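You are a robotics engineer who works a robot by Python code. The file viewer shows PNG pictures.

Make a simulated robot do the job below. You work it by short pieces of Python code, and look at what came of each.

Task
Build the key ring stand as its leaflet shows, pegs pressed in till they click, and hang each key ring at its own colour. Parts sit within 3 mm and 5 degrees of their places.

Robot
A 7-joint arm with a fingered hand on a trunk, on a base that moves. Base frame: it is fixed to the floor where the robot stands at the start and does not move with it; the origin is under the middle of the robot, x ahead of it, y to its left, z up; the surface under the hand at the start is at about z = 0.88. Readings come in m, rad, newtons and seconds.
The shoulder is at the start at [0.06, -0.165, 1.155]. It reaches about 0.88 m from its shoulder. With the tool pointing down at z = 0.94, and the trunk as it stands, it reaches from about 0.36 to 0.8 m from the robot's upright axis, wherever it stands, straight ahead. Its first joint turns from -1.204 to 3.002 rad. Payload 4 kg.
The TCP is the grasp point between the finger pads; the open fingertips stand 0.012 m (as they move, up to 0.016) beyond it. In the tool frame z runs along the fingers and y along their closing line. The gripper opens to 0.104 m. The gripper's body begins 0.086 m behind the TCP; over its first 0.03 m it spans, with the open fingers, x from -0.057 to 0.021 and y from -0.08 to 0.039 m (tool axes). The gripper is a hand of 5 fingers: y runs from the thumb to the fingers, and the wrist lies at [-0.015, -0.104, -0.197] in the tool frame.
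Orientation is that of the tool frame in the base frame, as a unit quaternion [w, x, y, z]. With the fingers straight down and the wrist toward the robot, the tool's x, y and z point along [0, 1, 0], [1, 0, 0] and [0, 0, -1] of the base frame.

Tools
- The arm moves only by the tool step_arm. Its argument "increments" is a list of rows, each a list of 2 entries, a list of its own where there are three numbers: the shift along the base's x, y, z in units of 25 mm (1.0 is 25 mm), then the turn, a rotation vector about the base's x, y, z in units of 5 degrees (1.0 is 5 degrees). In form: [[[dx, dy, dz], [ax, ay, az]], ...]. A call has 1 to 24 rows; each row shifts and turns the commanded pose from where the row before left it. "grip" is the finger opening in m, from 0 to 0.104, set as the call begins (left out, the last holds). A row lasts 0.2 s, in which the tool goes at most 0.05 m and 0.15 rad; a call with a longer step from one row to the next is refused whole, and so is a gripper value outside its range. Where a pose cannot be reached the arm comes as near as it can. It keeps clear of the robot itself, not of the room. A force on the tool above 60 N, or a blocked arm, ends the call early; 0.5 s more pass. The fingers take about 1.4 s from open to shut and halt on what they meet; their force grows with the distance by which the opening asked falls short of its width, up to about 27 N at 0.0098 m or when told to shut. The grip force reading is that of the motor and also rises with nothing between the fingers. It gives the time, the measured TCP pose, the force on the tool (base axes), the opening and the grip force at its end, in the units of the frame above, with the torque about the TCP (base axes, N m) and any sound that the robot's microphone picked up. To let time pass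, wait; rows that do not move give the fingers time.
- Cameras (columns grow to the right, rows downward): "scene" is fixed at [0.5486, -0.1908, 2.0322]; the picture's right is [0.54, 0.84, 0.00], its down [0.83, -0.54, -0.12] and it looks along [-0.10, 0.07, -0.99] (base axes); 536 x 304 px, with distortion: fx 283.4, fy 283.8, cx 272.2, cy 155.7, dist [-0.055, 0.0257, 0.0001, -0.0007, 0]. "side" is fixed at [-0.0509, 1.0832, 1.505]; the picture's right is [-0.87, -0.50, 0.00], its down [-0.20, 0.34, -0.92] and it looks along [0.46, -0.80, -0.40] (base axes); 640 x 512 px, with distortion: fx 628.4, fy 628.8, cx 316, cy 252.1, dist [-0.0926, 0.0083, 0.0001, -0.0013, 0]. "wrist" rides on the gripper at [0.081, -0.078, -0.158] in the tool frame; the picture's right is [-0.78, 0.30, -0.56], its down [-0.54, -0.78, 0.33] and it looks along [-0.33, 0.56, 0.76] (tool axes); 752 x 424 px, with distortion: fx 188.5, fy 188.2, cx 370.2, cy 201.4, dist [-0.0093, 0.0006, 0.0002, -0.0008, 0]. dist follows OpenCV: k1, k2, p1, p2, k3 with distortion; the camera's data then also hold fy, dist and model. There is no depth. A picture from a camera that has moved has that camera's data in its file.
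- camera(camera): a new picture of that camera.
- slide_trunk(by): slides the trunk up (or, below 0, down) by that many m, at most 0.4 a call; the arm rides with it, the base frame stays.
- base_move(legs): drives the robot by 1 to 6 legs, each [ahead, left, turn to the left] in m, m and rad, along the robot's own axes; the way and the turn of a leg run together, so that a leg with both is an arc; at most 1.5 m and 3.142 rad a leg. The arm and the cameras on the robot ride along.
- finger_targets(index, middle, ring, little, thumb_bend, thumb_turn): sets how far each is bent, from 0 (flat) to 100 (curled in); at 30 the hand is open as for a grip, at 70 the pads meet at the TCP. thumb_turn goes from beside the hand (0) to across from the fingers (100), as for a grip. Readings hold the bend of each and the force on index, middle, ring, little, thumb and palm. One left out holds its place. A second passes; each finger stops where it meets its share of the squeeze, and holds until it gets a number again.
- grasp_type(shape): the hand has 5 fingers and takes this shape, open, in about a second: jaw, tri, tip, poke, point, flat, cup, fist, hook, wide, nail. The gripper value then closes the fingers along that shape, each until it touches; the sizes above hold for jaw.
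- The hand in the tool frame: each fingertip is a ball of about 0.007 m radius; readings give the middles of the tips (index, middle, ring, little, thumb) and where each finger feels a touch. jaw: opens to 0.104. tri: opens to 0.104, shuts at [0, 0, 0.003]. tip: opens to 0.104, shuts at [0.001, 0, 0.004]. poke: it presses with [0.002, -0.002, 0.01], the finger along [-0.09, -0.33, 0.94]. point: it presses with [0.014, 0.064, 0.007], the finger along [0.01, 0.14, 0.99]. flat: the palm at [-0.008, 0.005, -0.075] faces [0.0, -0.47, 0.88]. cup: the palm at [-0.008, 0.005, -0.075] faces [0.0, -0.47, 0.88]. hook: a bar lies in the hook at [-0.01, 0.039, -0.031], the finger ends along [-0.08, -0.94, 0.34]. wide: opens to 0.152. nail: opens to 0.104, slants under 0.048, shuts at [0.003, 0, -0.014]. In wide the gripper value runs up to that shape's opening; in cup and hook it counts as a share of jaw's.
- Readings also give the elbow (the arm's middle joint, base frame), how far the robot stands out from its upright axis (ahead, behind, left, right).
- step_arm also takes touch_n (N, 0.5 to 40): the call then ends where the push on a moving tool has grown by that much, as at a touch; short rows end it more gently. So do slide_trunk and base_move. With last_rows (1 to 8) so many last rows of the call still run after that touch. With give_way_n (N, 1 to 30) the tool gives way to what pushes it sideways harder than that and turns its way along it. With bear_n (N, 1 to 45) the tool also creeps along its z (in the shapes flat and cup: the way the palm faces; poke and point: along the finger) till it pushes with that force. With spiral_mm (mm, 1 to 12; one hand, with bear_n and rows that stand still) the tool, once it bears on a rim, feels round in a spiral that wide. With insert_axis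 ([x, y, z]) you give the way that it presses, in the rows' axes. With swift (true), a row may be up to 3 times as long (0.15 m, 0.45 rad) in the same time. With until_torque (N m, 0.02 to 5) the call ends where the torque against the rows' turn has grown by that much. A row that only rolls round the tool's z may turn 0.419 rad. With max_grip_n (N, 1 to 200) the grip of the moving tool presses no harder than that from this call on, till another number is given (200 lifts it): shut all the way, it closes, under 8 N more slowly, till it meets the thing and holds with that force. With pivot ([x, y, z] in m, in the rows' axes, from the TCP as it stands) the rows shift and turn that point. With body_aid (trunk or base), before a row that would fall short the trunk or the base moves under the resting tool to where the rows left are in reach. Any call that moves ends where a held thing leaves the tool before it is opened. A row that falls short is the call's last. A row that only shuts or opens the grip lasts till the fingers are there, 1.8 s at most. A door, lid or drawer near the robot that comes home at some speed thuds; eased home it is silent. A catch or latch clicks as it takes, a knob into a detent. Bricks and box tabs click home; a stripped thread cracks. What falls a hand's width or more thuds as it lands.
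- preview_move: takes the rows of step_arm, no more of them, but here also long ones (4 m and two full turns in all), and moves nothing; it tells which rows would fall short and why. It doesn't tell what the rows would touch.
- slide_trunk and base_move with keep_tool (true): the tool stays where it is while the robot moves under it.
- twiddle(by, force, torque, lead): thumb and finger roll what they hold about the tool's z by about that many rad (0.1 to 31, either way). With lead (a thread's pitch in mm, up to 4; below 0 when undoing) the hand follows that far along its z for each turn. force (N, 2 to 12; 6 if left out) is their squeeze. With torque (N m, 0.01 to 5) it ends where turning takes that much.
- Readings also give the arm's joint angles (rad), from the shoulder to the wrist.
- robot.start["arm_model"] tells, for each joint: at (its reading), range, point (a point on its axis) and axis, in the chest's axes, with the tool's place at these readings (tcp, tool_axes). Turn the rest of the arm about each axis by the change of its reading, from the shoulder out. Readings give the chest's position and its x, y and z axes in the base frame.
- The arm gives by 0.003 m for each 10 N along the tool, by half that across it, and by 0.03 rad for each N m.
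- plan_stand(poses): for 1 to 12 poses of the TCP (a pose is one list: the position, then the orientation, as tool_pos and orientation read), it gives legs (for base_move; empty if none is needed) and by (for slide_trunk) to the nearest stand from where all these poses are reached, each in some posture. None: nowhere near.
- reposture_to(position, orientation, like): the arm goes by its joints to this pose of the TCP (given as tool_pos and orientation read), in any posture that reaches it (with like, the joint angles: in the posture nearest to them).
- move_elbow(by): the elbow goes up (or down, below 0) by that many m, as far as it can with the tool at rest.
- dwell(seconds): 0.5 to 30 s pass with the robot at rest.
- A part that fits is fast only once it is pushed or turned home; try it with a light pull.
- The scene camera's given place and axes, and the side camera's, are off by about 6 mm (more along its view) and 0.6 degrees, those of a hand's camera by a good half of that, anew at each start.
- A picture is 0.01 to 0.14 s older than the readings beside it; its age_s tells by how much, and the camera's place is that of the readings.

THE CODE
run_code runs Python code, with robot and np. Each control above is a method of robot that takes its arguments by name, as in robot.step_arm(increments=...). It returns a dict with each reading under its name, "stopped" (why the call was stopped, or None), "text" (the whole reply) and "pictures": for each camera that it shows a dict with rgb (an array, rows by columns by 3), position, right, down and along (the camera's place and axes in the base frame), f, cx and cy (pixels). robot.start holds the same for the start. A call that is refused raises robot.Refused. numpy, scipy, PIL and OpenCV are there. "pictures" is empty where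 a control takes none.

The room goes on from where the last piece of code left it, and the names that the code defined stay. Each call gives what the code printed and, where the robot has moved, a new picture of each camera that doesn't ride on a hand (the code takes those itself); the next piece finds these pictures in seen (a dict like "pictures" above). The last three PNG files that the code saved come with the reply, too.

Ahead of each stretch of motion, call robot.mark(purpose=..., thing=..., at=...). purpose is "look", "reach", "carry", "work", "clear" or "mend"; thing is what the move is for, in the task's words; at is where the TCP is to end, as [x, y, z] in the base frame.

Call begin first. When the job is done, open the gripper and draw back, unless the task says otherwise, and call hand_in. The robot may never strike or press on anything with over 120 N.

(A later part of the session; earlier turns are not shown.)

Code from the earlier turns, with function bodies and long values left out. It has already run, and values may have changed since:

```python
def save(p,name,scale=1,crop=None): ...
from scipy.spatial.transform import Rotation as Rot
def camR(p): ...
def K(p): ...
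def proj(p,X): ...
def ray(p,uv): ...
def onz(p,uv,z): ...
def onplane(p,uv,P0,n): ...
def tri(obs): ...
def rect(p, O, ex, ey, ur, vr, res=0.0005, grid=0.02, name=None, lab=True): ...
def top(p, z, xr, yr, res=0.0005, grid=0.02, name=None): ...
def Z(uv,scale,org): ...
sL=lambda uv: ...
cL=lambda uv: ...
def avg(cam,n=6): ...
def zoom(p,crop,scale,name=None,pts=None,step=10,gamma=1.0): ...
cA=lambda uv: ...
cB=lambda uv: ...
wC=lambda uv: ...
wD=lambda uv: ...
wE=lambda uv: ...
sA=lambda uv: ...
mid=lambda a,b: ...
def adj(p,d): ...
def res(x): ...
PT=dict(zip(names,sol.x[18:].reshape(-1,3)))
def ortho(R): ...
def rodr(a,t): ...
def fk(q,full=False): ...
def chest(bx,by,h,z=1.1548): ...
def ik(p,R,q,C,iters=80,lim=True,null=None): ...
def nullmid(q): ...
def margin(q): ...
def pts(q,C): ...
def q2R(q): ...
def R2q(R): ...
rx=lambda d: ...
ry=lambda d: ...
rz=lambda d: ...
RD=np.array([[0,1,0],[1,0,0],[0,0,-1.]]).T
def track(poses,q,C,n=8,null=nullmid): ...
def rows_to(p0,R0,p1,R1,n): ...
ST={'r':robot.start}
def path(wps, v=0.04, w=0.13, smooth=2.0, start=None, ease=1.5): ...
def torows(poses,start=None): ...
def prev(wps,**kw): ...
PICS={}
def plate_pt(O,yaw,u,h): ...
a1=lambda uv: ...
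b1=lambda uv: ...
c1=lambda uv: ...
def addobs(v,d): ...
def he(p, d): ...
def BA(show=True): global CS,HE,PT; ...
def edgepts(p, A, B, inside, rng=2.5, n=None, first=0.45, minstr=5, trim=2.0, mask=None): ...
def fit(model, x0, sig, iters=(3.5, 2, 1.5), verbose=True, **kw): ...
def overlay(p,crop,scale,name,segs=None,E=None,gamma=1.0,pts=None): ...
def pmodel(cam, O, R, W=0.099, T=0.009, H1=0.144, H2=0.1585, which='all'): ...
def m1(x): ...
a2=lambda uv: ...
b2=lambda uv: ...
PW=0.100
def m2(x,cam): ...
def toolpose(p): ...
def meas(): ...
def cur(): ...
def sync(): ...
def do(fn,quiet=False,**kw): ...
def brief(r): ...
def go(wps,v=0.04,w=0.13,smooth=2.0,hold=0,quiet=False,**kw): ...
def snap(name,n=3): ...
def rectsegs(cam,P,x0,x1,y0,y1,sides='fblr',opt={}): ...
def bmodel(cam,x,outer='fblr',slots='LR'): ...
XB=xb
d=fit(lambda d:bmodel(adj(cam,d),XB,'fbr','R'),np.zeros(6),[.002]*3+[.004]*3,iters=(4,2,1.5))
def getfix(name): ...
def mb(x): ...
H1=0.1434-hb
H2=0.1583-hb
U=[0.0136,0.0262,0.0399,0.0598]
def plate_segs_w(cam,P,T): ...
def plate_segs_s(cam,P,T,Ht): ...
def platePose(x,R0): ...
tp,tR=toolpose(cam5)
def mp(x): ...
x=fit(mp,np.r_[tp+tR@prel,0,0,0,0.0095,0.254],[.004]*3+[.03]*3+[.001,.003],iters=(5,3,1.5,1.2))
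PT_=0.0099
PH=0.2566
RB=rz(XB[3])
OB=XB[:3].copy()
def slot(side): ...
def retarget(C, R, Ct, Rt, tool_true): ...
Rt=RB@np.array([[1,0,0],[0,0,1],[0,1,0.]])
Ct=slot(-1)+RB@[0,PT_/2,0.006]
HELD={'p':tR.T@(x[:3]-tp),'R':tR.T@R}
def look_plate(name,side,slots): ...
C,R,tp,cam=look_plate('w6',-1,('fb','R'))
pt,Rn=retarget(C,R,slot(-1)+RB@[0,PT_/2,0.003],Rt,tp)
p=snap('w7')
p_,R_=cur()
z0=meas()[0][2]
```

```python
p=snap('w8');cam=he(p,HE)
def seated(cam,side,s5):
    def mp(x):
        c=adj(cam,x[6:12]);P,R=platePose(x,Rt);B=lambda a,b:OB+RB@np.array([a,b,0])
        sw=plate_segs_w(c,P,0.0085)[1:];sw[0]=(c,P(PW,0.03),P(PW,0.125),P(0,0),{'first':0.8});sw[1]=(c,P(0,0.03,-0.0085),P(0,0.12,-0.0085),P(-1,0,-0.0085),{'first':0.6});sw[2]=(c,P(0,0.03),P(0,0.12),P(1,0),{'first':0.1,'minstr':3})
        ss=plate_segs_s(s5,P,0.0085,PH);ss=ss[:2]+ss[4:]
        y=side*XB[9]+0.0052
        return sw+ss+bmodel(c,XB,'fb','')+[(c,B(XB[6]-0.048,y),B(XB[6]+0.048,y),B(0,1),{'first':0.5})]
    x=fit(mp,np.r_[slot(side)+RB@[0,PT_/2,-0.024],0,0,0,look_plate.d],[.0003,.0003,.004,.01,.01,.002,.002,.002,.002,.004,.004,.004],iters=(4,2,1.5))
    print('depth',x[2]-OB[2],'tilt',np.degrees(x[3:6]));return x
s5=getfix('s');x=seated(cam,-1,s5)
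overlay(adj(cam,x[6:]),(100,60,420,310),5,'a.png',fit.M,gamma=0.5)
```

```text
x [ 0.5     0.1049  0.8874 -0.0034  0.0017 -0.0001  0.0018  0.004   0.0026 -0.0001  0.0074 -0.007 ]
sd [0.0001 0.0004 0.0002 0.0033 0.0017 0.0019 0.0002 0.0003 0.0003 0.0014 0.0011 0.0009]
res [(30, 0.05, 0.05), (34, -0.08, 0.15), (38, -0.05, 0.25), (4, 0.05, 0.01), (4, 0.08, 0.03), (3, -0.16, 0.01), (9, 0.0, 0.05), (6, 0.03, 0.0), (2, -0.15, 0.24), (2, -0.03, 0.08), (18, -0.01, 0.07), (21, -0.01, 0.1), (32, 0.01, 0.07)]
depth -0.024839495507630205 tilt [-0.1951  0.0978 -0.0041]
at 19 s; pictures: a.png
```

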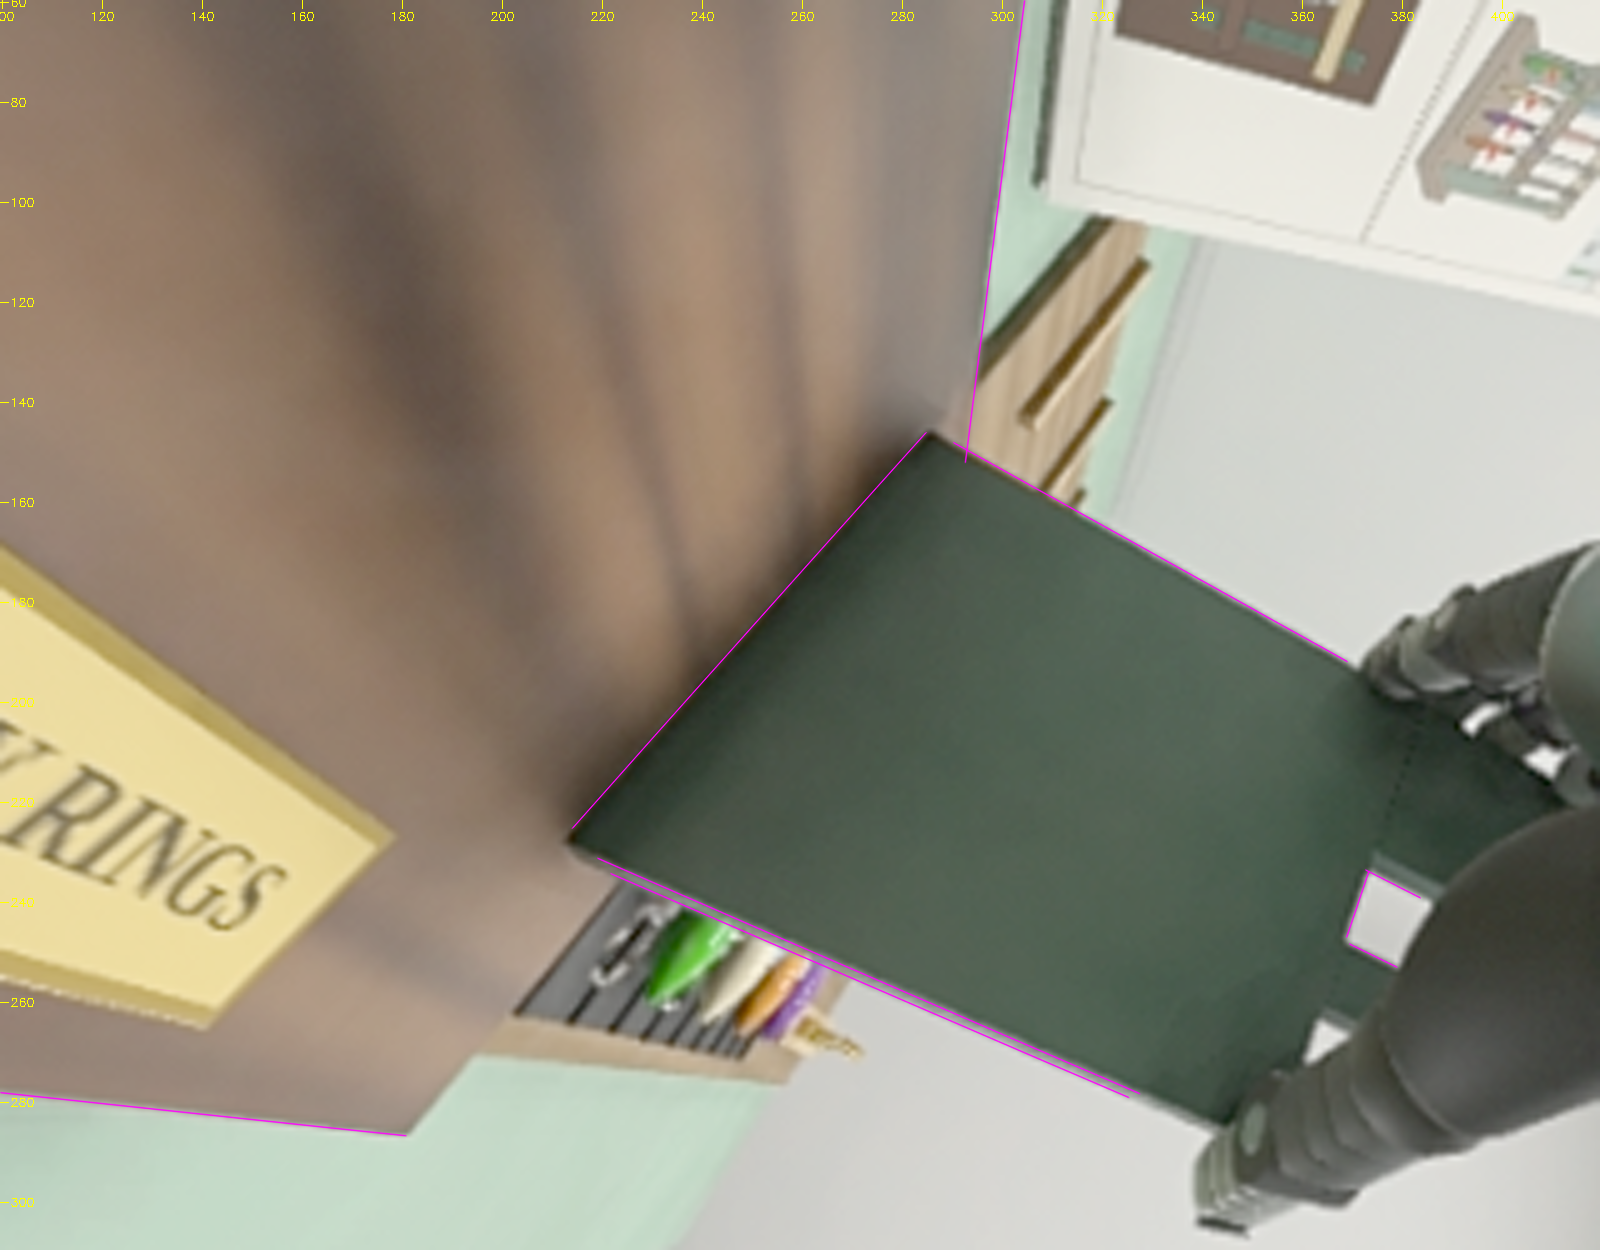

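```python
p_,R_=cur()
robot.mark(purpose='clear',thing='first side panel',at=[0.53,0.15,1.195])
r=go([(p_+[0,0,0.003],R_)],smooth=0.1,hold=1,grip=0.124)
wp=[(p_+[0.002,0.04,0.01],R_),(np.array([0.505,0.155,1.11]),rx(15)@R_),(np.array([0.53,0.15,1.195]),rz(-4)@rx(45)@R_)]
print(r['width']);prev(wp)
r=go(wp,v=0.035)
```

```text
t 19.7 | stopped None | tool_pos [0.5012, 0.1036, 1.0248] | ft_force [1.1, -0.9, 0.4] | moment [0.01, 0.0, 0.0] | width 0.1074 | grip_force 0.0 | finger forces [0.0, 0.0, 0.0, 0.1, 0.1, 0.1] | joint angles [2.075, -0.016, -2.382, 1.817, -2.087, 1.854, -2.079] | elbow [0.3116, 0.0972, 1.3046]
   err mm [-1.7  1.  -0.7] deg [-0.1   0.22  0.14]
0.1074
10 rows; every row is in reach
t 22.9 | stopped None | tool_pos [0.5296, 0.1503, 1.1927] | ft_force [-0.5, 0.6, 0.6] | moment [0.0, -0.01, -0.01] | width 0.1252 | grip_force 0.0 | finger forces [0.0, 0.1, 0.0, 0.1, 0.0, 0.0] | joint angles [2.265, 0.305, -1.85, 1.557, -1.733, 1.689, -2.325] | elbow [0.2455, 0.0078, 1.3646]
   err mm [-1.6 -0.   0.5] deg [-0.04 -0.1  -0.13]
at 23 s; pictures: scene, side
```

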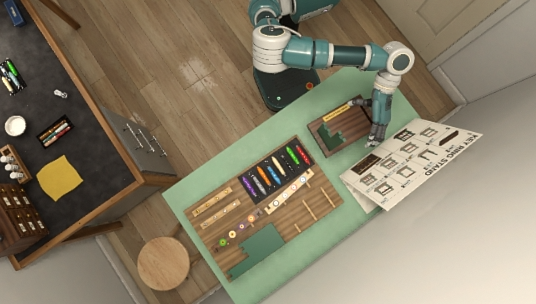

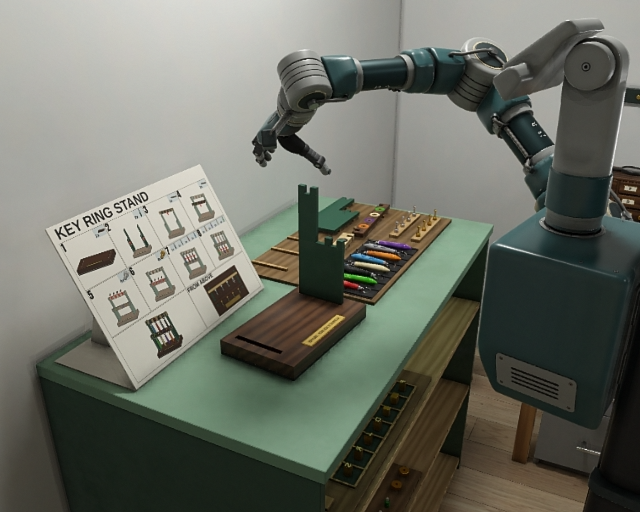

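```python
def leg_to(bx,by,h):
    x0,y0,h0=ST['r']['robot x, y, heading'];dh=h-h0;k=1 if abs(dh)<1e-6 else (dh/2)/np.sin(dh/2)
    v=rodr([0,0,1],-(h0+dh/2))@np.array([bx-x0,by-y0,0])*k;return [float(v[0]),float(v[1]),float(dh)]
robot.mark(purpose='reach',thing='second side panel',at=[0.714,-0.393,0.905])
r=do('base_move',legs=[leg_to(0.005,-0.15,0.0)]);print(r['robot x, y, heading'],cur())
p=snap('w9');save(p,'a.png',2)
```

```text
t 26.5 | stopped None | tool_pos [0.5761, -0.216, 1.194] | ft_force [-0.8, -0.1, 0.1] | moment [-0.01, 0.01, 0.02] | width 0.1252 | grip_force 0.2 | finger forces [0.0, 0.0, 0.0, 0.1, 0.0, 0.0] | joint angles [2.265, 0.307, -1.852, 1.559, -1.735, 1.689, -2.323] | elbow [0.322, -0.4046, 1.3658]
[0.0057, -0.1545, -0.002] (array([ 0.5744, -0.2153,  1.1954]), array([[-0.0752,  0.9971,  0.0066],
       [ 0.8174,  0.0655, -0.5724],
       [-0.5712, -0.0377, -0.82  ]]))
at 26 s; pictures: scene, side, a.png
```

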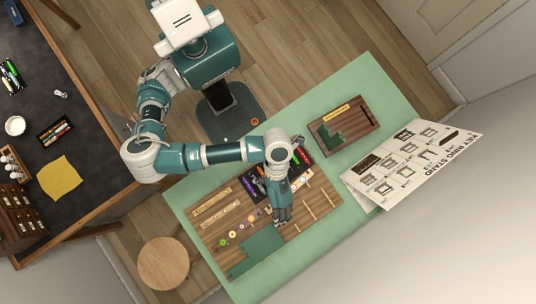

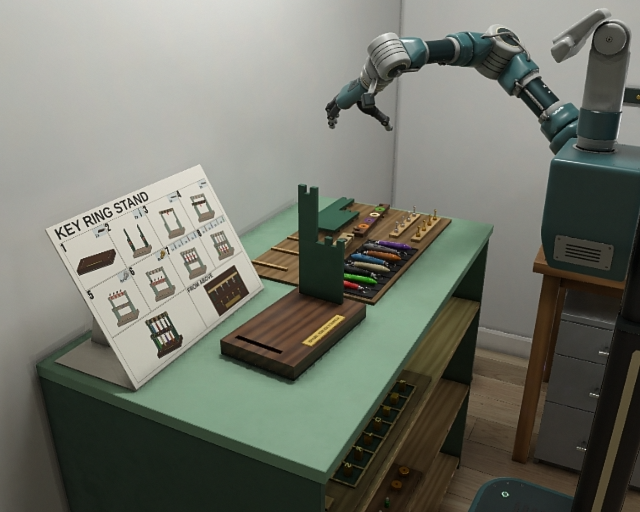

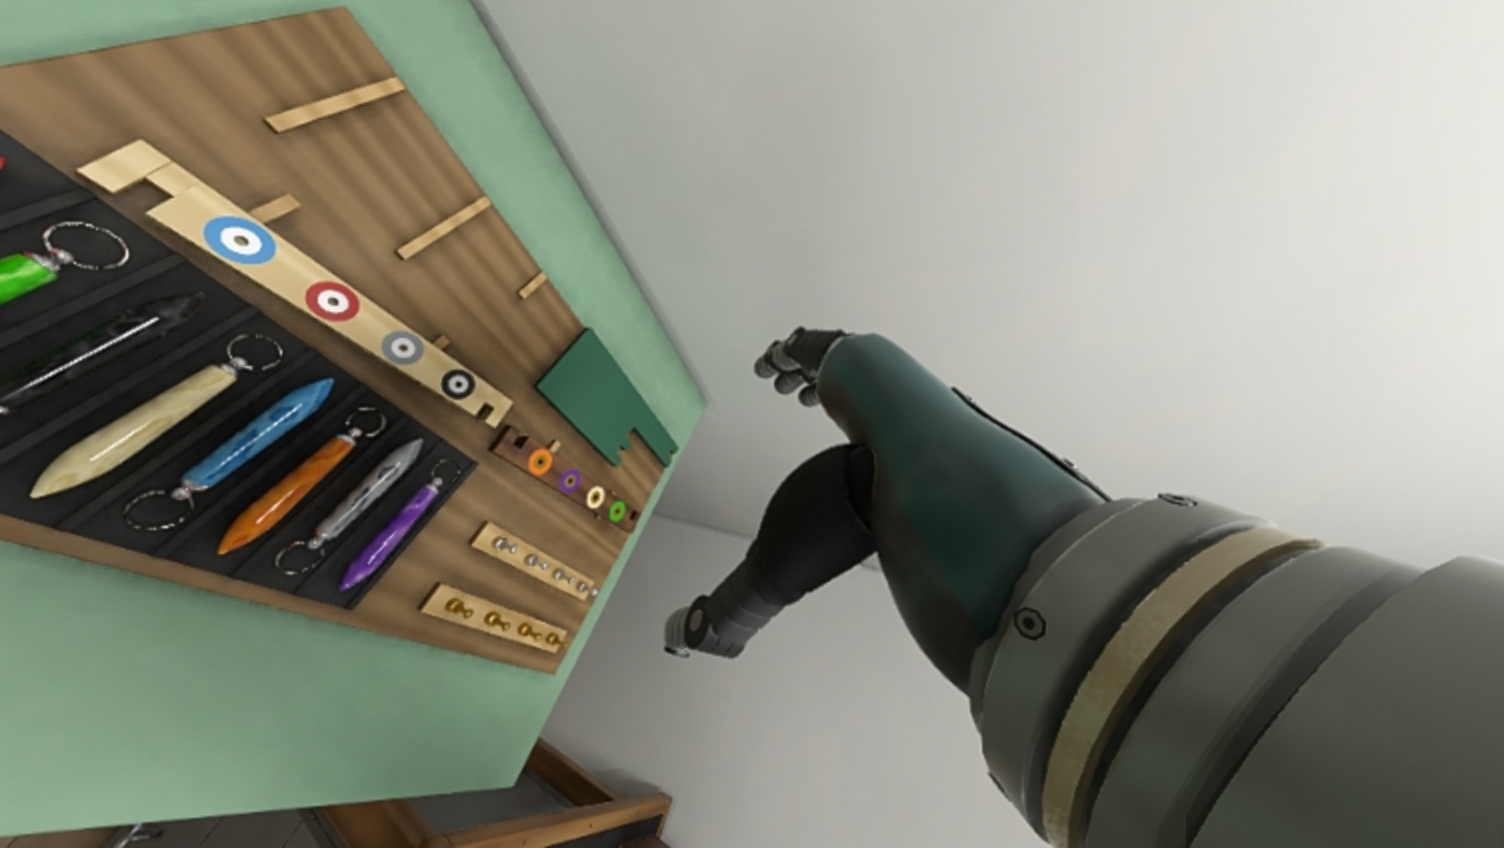

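```python
G2=plate_pt([0.6587,-0.2560,0.906],1.87,0.050,0.140);Rp=rz(1.87)@rx(8)@RD
prev([(G2+[0,0,0.06],Rp),(G2,Rp)])
r=go([(G2+[0,0,0.06],Rp)],hold=1,grip=0.122)
p=snap('w10');cam=he(p,HE)
def m1b(x):
    R=rz(x[3])@np.array([[1,0,0],[0,-1,0],[0,0,1.]]);O=np.array(x[:3]);P=lambda u,h,n=0:O+R@np.array([u,h,n]);c=P(0.05,0.07)
    return [(cam,P(0.004,0,-0.0012),P(0.096,0,-0.0012),c,{'first':0.8}),(cam,P(0,0.008),P(0,H2),c),(cam,P(PW,0.008),P(PW,0.14),c),(cam,P(0,H2),P(U[0],H2),c),(cam,P(U[1],H2),P(U[2],H2),c),(cam,P(U[2],H1),P(U[3],H1),c)]
x=fit(m1b,[0.6587,-0.2540,0.906,1.87],[.004,.004,.002,1],iters=(5,2,1.5))
overlay(cam,(150,120,520,424),5,'a.png',fit.M,gamma=0.7,pts=[proj(cam,PT[n]) for n in ['orange','purple','cream','green']])
```

```text
12 rows; every row is in reach
t 29.3 | stopped None | tool_pos [0.7153, -0.3951, 0.9637] | ft_force [0.7, 0.3, -0.1] | moment [-0.01, 0.0, -0.03] | width 0.1233 | grip_force 0.1 | finger forces [0.0, 0.0, 0.0, 0.0, 0.0, 0.0] | joint angles [1.719, 0.812, -1.808, 1.267, -1.621, 0.84, -2.613] | elbow [0.3116, -0.557, 1.1866]
   err mm [-0.5 -2.6  0. ] deg [ 0.    0.04 -0.18]
x [ 0.6602 -0.2563  0.9049  1.8383]
sd [0.0001 0.0001 0.0001 0.0532]
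res [(28, 0.03, 0.03), (39, -0.03, 0.05), (34, -0.08, 0.06), (4, 0.12, 0.05), (3, 0.11, 0.03), (5, 0.12, 0.01)]
at 29 s; pictures: scene, side, a.png
```

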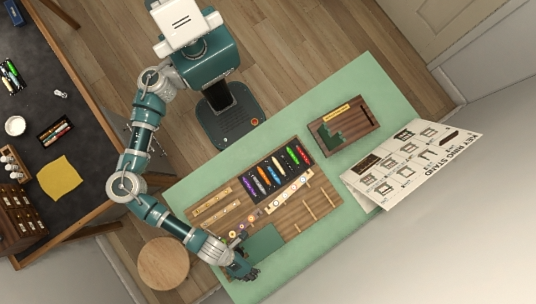

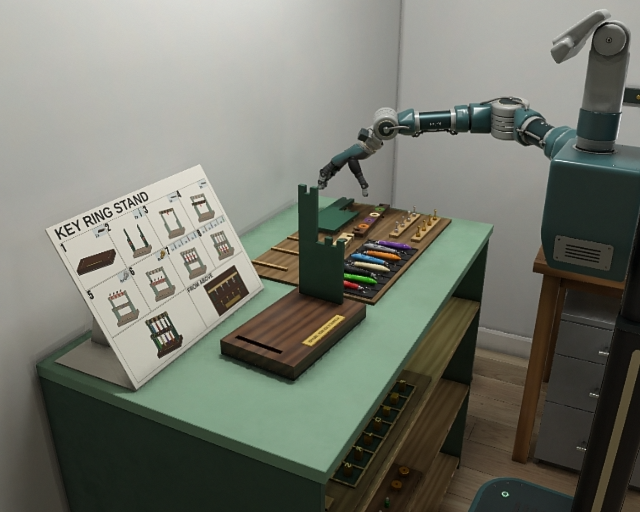

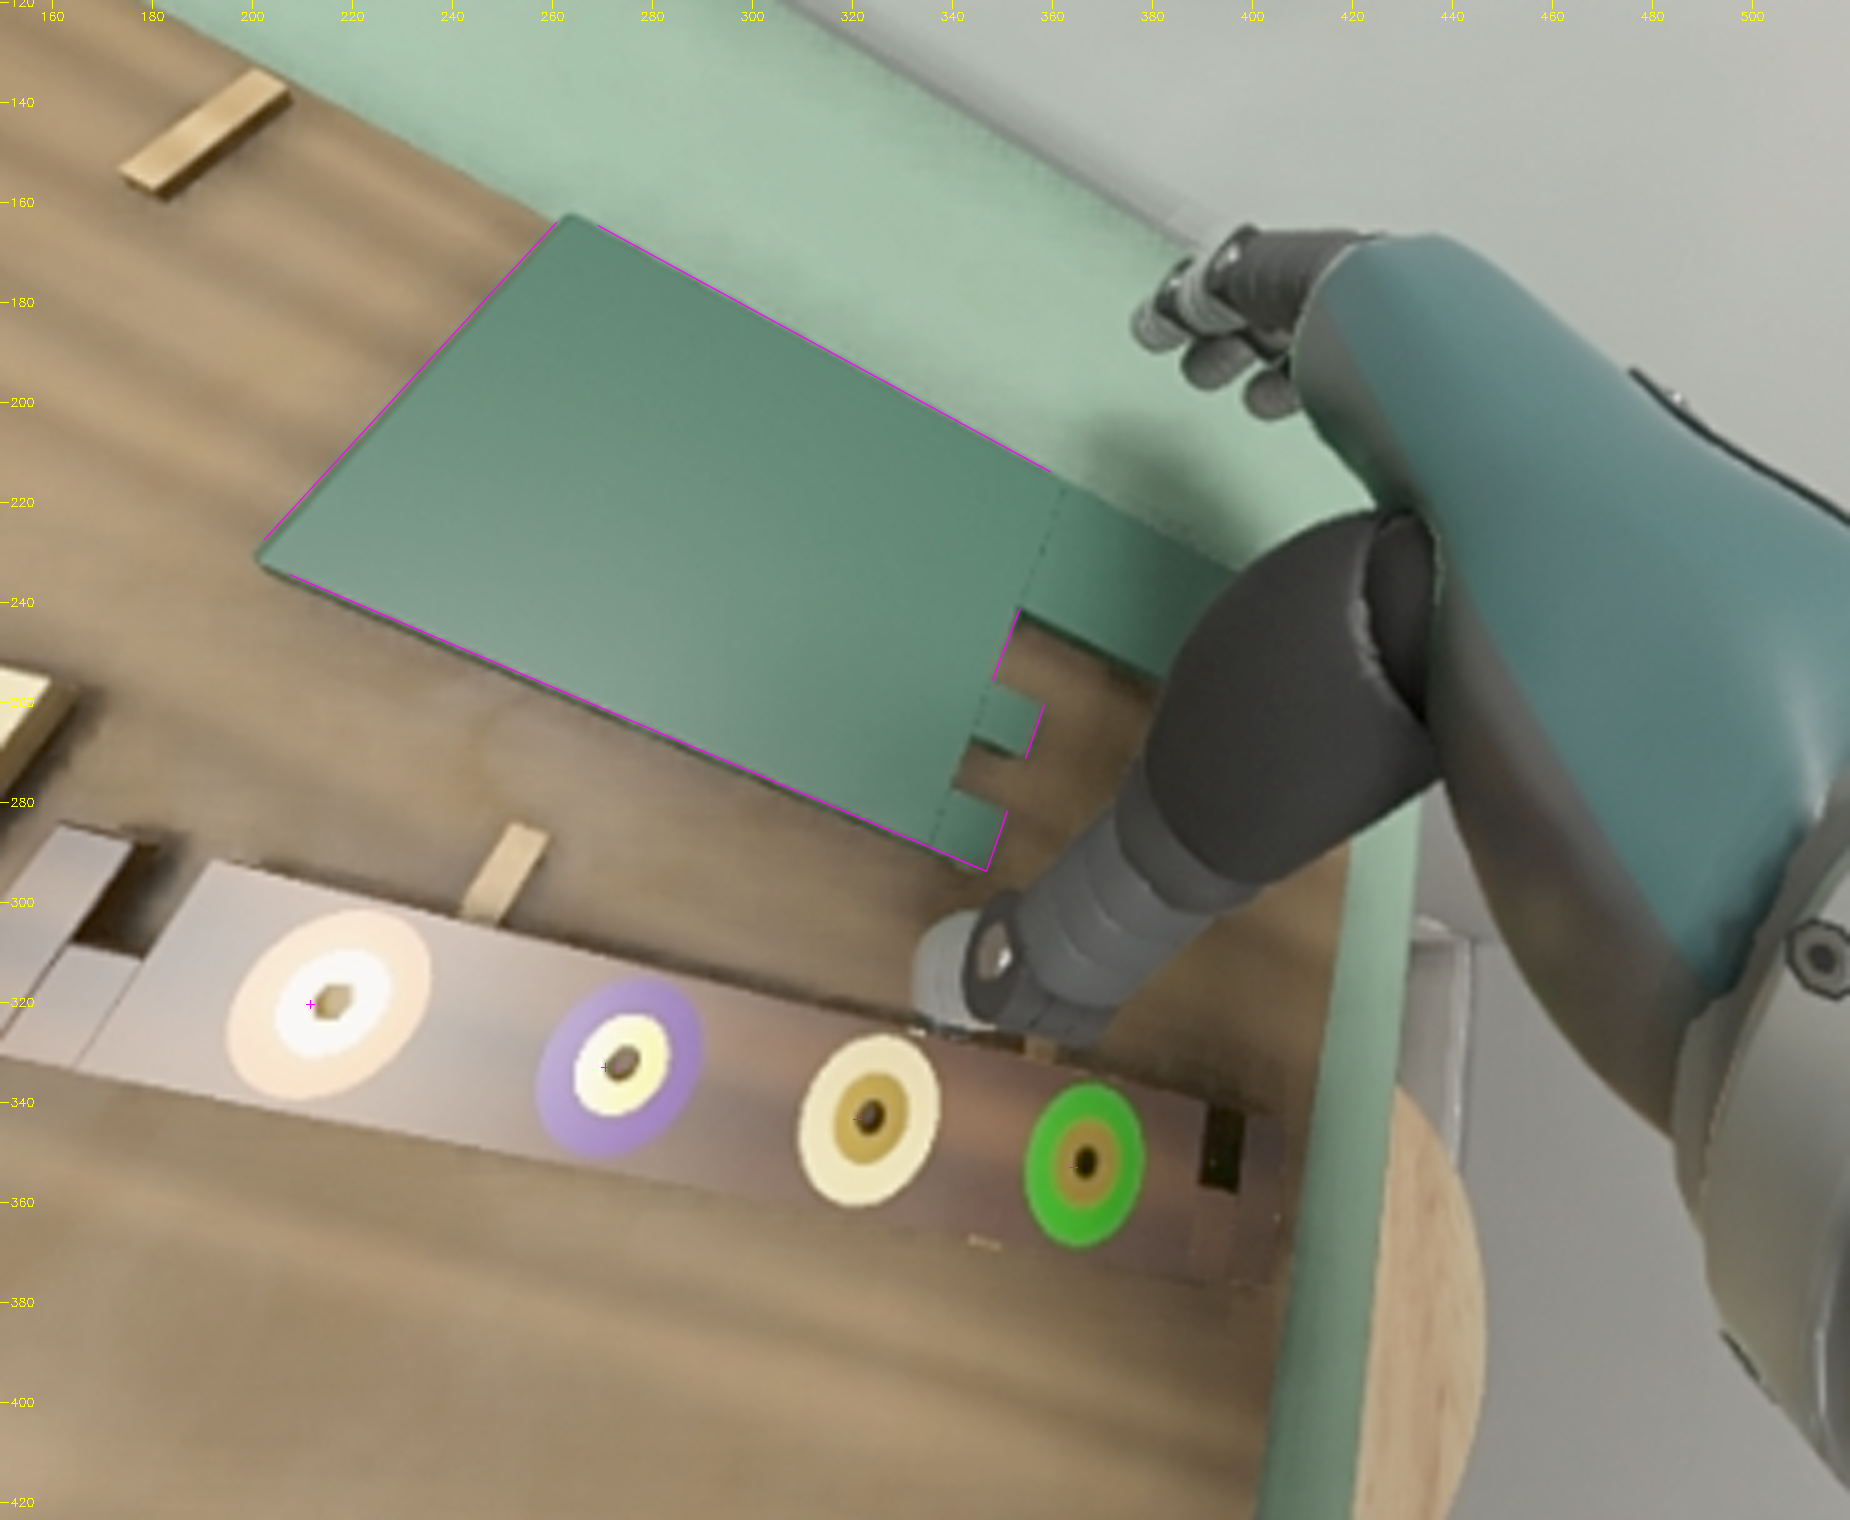

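```python
G2=plate_pt([x[0],x[1],0.9052],1.85,0.050,0.142);e=meas()[0]-cur()[0];print(G2,e)
O2=x[:3].copy()
robot.mark(purpose='reach',thing='second side panel',at=G2.tolist())
r=go([(G2-e*[1,1,0],Rp)],v=0.025)
r=do('step_arm',increments=[[[0,0,0],[0,0,0]]],grip=0.085)
p=snap('w11');zoom(p,(150,120,480,380),4,'a.png',gamma=0.7)
```

```text
[ 0.7148 -0.3966  0.9052] [-0.0005 -0.0026  0.    ]
t 30.7 | stopped None | tool_pos [0.718, -0.3942, 0.9032] | ft_force [-0.8, 0.1, -0.3] | moment [0.02, 0.04, -0.01] | width 0.1233 | grip_force 0.0 | finger forces [0.1, 0.1, 0.0, 0.1, 0.1, 0.0] | joint angles [1.613, 0.789, -1.822, 1.232, -1.667, 0.735, -2.597] | elbow [0.3169, -0.5458, 1.1602]
   err mm [ 1.4 -1.8 -0.9] deg [-0.07  0.07 -0.18]
t 32.1 | stopped None | tool_pos [0.7177, -0.3951, 0.9055] | ft_force [0.9, 0.3, 2.7] | moment [0.06, 0.1, 0.0] | width 0.0959 | grip_force 27.6 | finger forces [15.2, 8.5, 3.7, 0.1, 26.5, 0.0] | joint angles [1.614, 0.789, -1.82, 1.229, -1.66, 0.737, -2.604] | elbow [0.3169, -0.5458, 1.1602]
    mean force : [0.04, 0.03, 0.52]
    touch : [[0.0057, 0.0499, -0.0015], [-0.0102, 0.0483, 0.0036], [-0.0284, 0.0489, 0.0005], None, [0.0008, -0.0513, -0.0007]]
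at 32 s; pictures: scene, side, a.png
```

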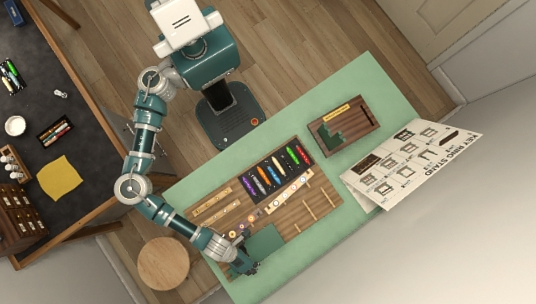

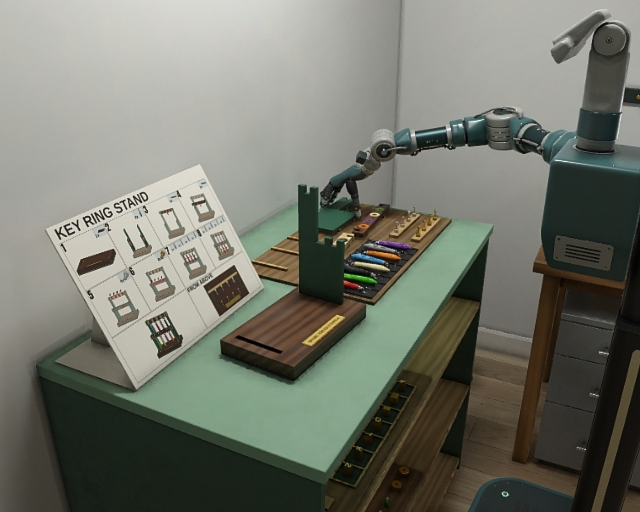

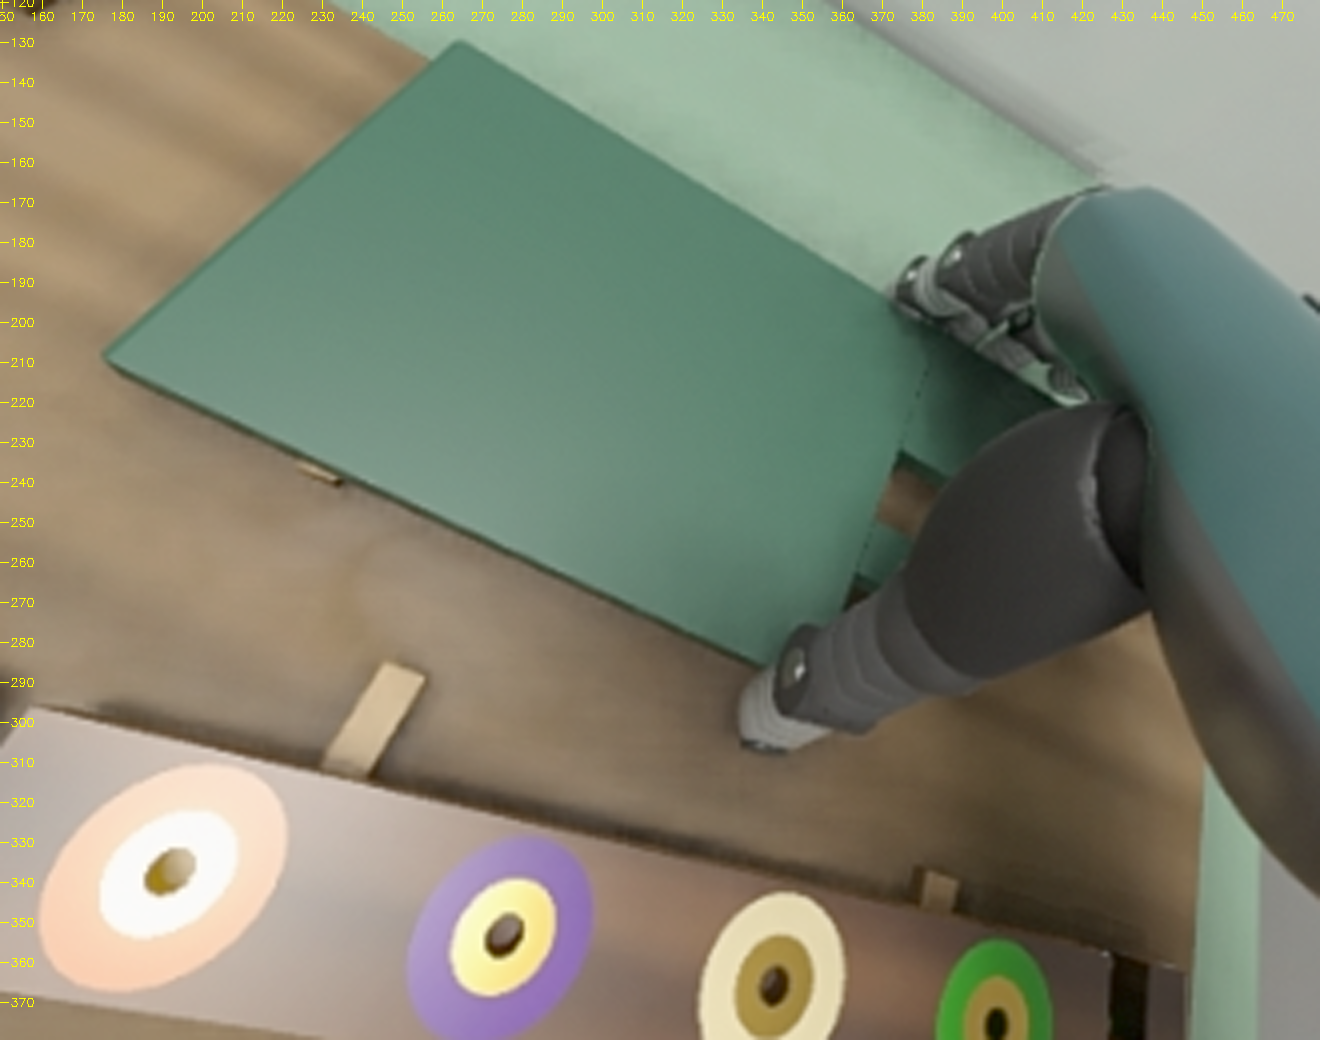

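```python
p_,R_=cur()
wp=[(p_+[0,0,0.05],R_,0.6),(np.array([0.555,-0.255,1.23]),rz(6)@rx(-20)@R_)]
prev(wp)
robot.mark(purpose='carry',thing='second side panel',at=[0.51,0.312,1.063])
r=go(wp,v=0.04)
p=snap('w12');save(p,'a.png',2)
print(r['stands out'])
```

```text
13 rows; every row is in reach
t 35.1 | stopped None | tool_pos [0.5564, -0.2554, 1.2283] | ft_force [0.4, 0.1, -1.5] | moment [-0.05, -0.02, 0.03] | width 0.0949 | grip_force 26.5 | finger forces [14.1, 8.6, 4.0, 1.2, 26.5, 0.0] | joint angles [2.285, 0.623, -1.707, 1.655, -1.578, 1.532, -2.349] | elbow [0.2828, -0.5015, 1.34]
    touch : [[0.0064, 0.0489, -0.0004], [-0.011, 0.0492, 0.0037], [-0.0262, 0.0493, -0.0007], [-0.0425, 0.0471, -0.0094], [0.0001, -0.0514, 0.0]]
   err mm [ 0.2 -0.8  1.2] deg [ 0.24  0.15 -0.04]
[0.628, 0.24, 0.24, 0.421]
at 35 s; pictures: scene, side, a.png
```

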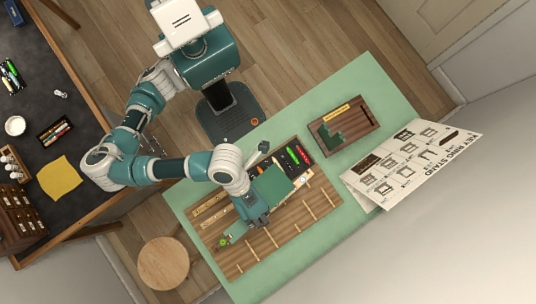

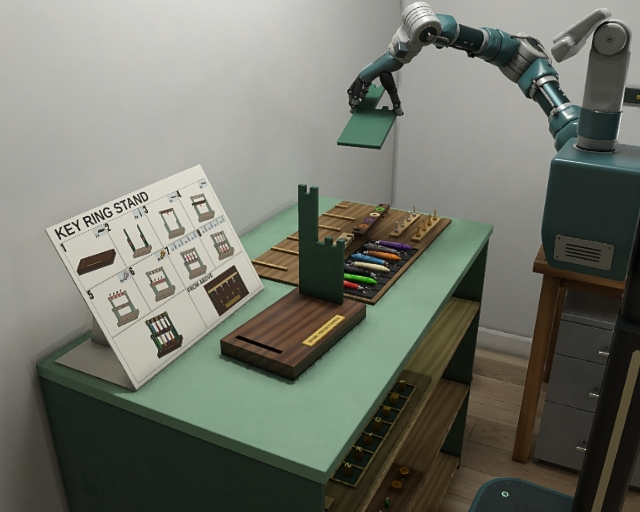

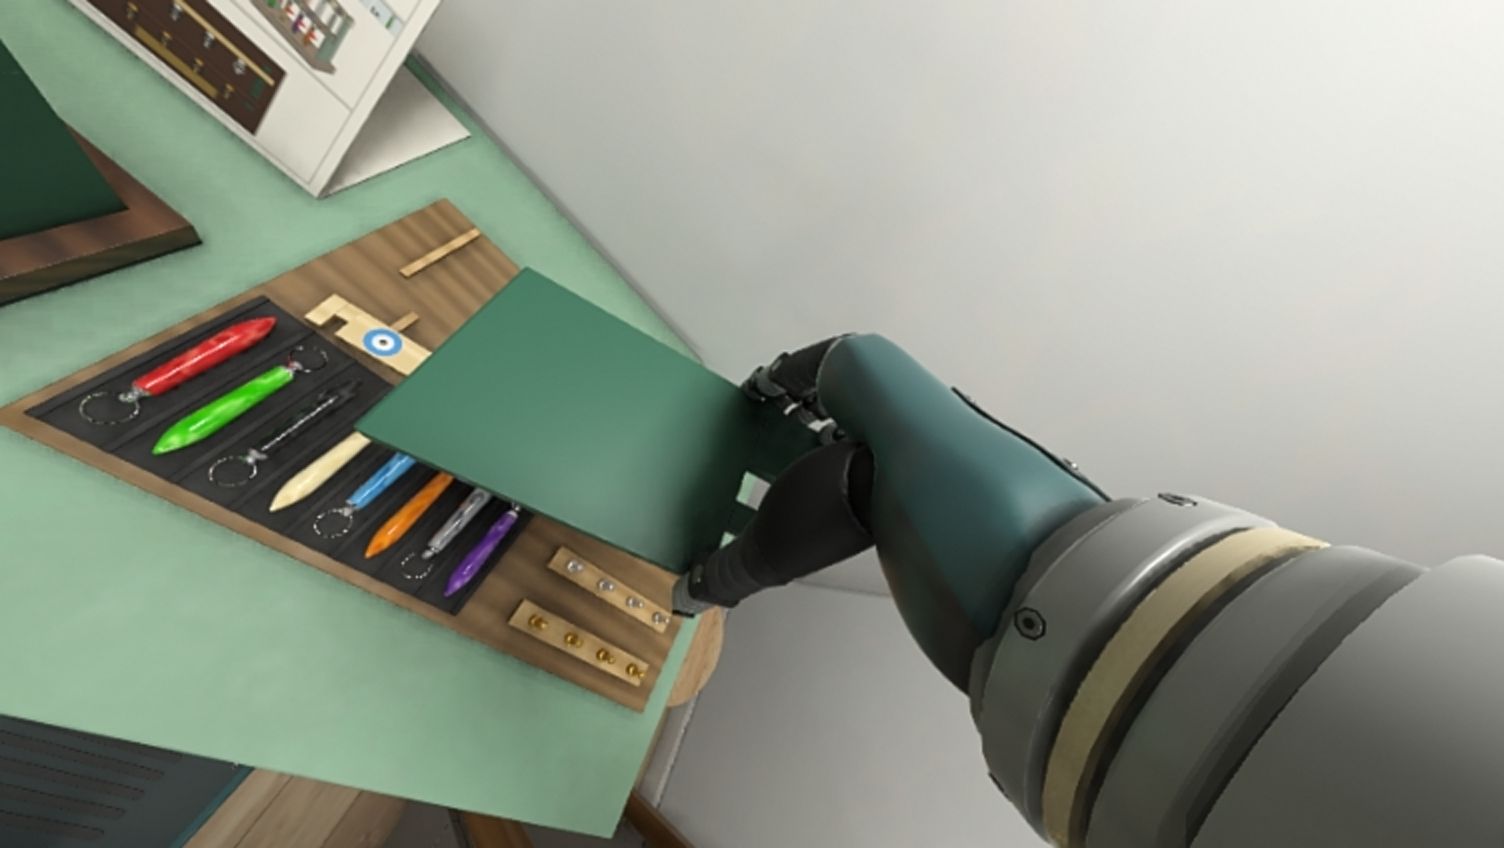

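```python
r=do('base_move',legs=[leg_to(-0.02,0.513,-0.17)]);print(r['robot x, y, heading'],cur()[0])
# the same pose relative to the slot as worked for the first side, 10 mm higher
p6,R6=PICS['w6']['tool'];pt=p6+RB@[0,2*XB[9],0.008]
wp=[((cur()[0]+pt)/2+[0,0,0.01],rx(-55)@Rp),(pt,R6)]
prev(wp+[(pt-[0,0,0.04],R6)])
```

```text
t 38.6 | stopped None | tool_pos [0.5063, 0.3203, 1.2281] | ft_force [0.8, 0.9, -1.2] | moment [-0.08, -0.03, 0.01] | width 0.0949 | grip_force 26.9 | finger forces [12.9, 9.1, 5.0, 0.6, 26.6, 0.1] | joint angles [2.285, 0.627, -1.709, 1.66, -1.585, 1.529, -2.349] | elbow [0.195, 0.1175, 1.3423]
    touch : [[0.0064, 0.0491, -0.0003], [-0.0107, 0.0498, 0.0037], [-0.0272, 0.0491, 0.0001], [-0.0428, 0.0472, -0.0086], [0.0002, -0.0515, -0.001]]
[-0.0227, 0.5122, -0.174] [0.5053 0.3184 1.2301]
13 rows; every row is in reach
at 39 s; pictures: scene, side
```

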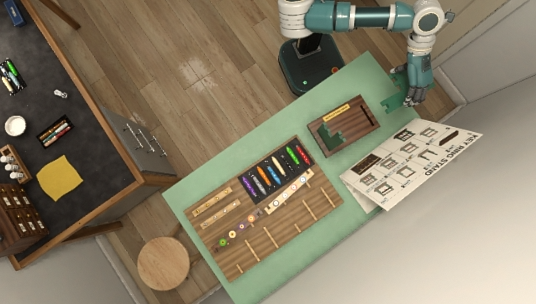

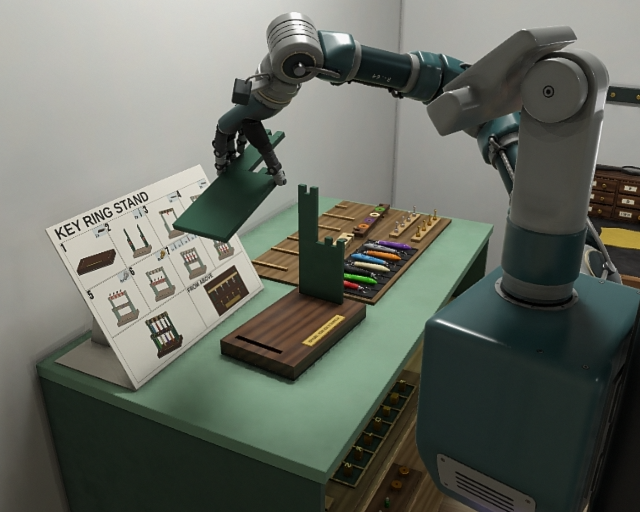

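```python
r=go(wp,v=0.03,w=0.12,hold=1)
p=snap('w13');cam=he(p,HE)
d=fit(lambda d:bmodel(adj(cam,d),XB,'fbl','L'),look_plate.d,[.003]*3+[.004]*3,iters=(6,3,1.5));look_plate.d=d
overlay(adj(cam,d),(0,0,420,310),4,'c.png',fit.M,gamma=0.5)
C,R,tp,cam=look_plate('w13',1,('fbl','L'))
```

```text
t 41.3 | stopped None | tool_pos [0.5089, 0.3129, 1.0687] | ft_force [0.3, -0.1, -1.7] | moment [0.05, -0.03, 0.0] | width 0.0948 | grip_force 27.1 | finger forces [12.9, 9.2, 4.7, 0.3, 26.2, 0.1] | joint angles [2.103, 0.063, -2.271, 1.819, -2.138, 1.911, -2.217] | elbow [0.3045, 0.2818, 1.3177]
    touch : [[0.005, 0.0495, -0.0014], [-0.0114, 0.0493, 0.0041], [-0.0274, 0.0494, 0.0], [-0.0432, 0.0466, -0.0092], [0.0, -0.0505, -0.0003]]
   err mm [-0.8 -0.  -0.7] deg [-0.03  0.13  0.52]
x [ 0.0041  0.0037  0.003   0.0047  0.0024 -0.0096]
sd [0.0002 0.0002 0.0004 0.0021 0.0007 0.0006]
res [(40, 0.0, 0.08), (7, 0.0, 0.1), (33, -0.09, 0.06), (3, 0.04, 0.09), (2, -0.16, 0.12), (40, -0.15, 0.08), (39, -0.08, 0.03)]
x [ 0.0041  0.0037  0.0031  0.0053  0.0023 -0.0097]
sd [0.0002 0.0002 0.0004 0.0019 0.0007 0.0006]
res [(40, 0.0, 0.08), (7, -0.01, 0.13), (34, -0.07, 0.07), (3, 0.03, 0.07), (2, -0.14, 0.12), (40, -0.14, 0.08), (39, -0.09, 0.03)]
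x [ 0.509   0.3136  0.9284 -0.0035 -0.009   0.0261]
sd [0.0001 0.0004 0.0002 0.0035 0.0012 0.0033]
res [(35, -0.01, 0.02), (37, 0.09, 0.06), (40, -0.5, 0.42), (26, -0.49, 0.28), (3, -1.21, 0.07), (4, 0.22, 0.0), (3, -0.33, 0.04)]
foot rel slot mm [-0.3332 -1.0469 16.1286] rot deg [-0.0174 -0.4817  1.8844]
at 41 s; pictures: scene, side, c.png, a.png, b.png
```

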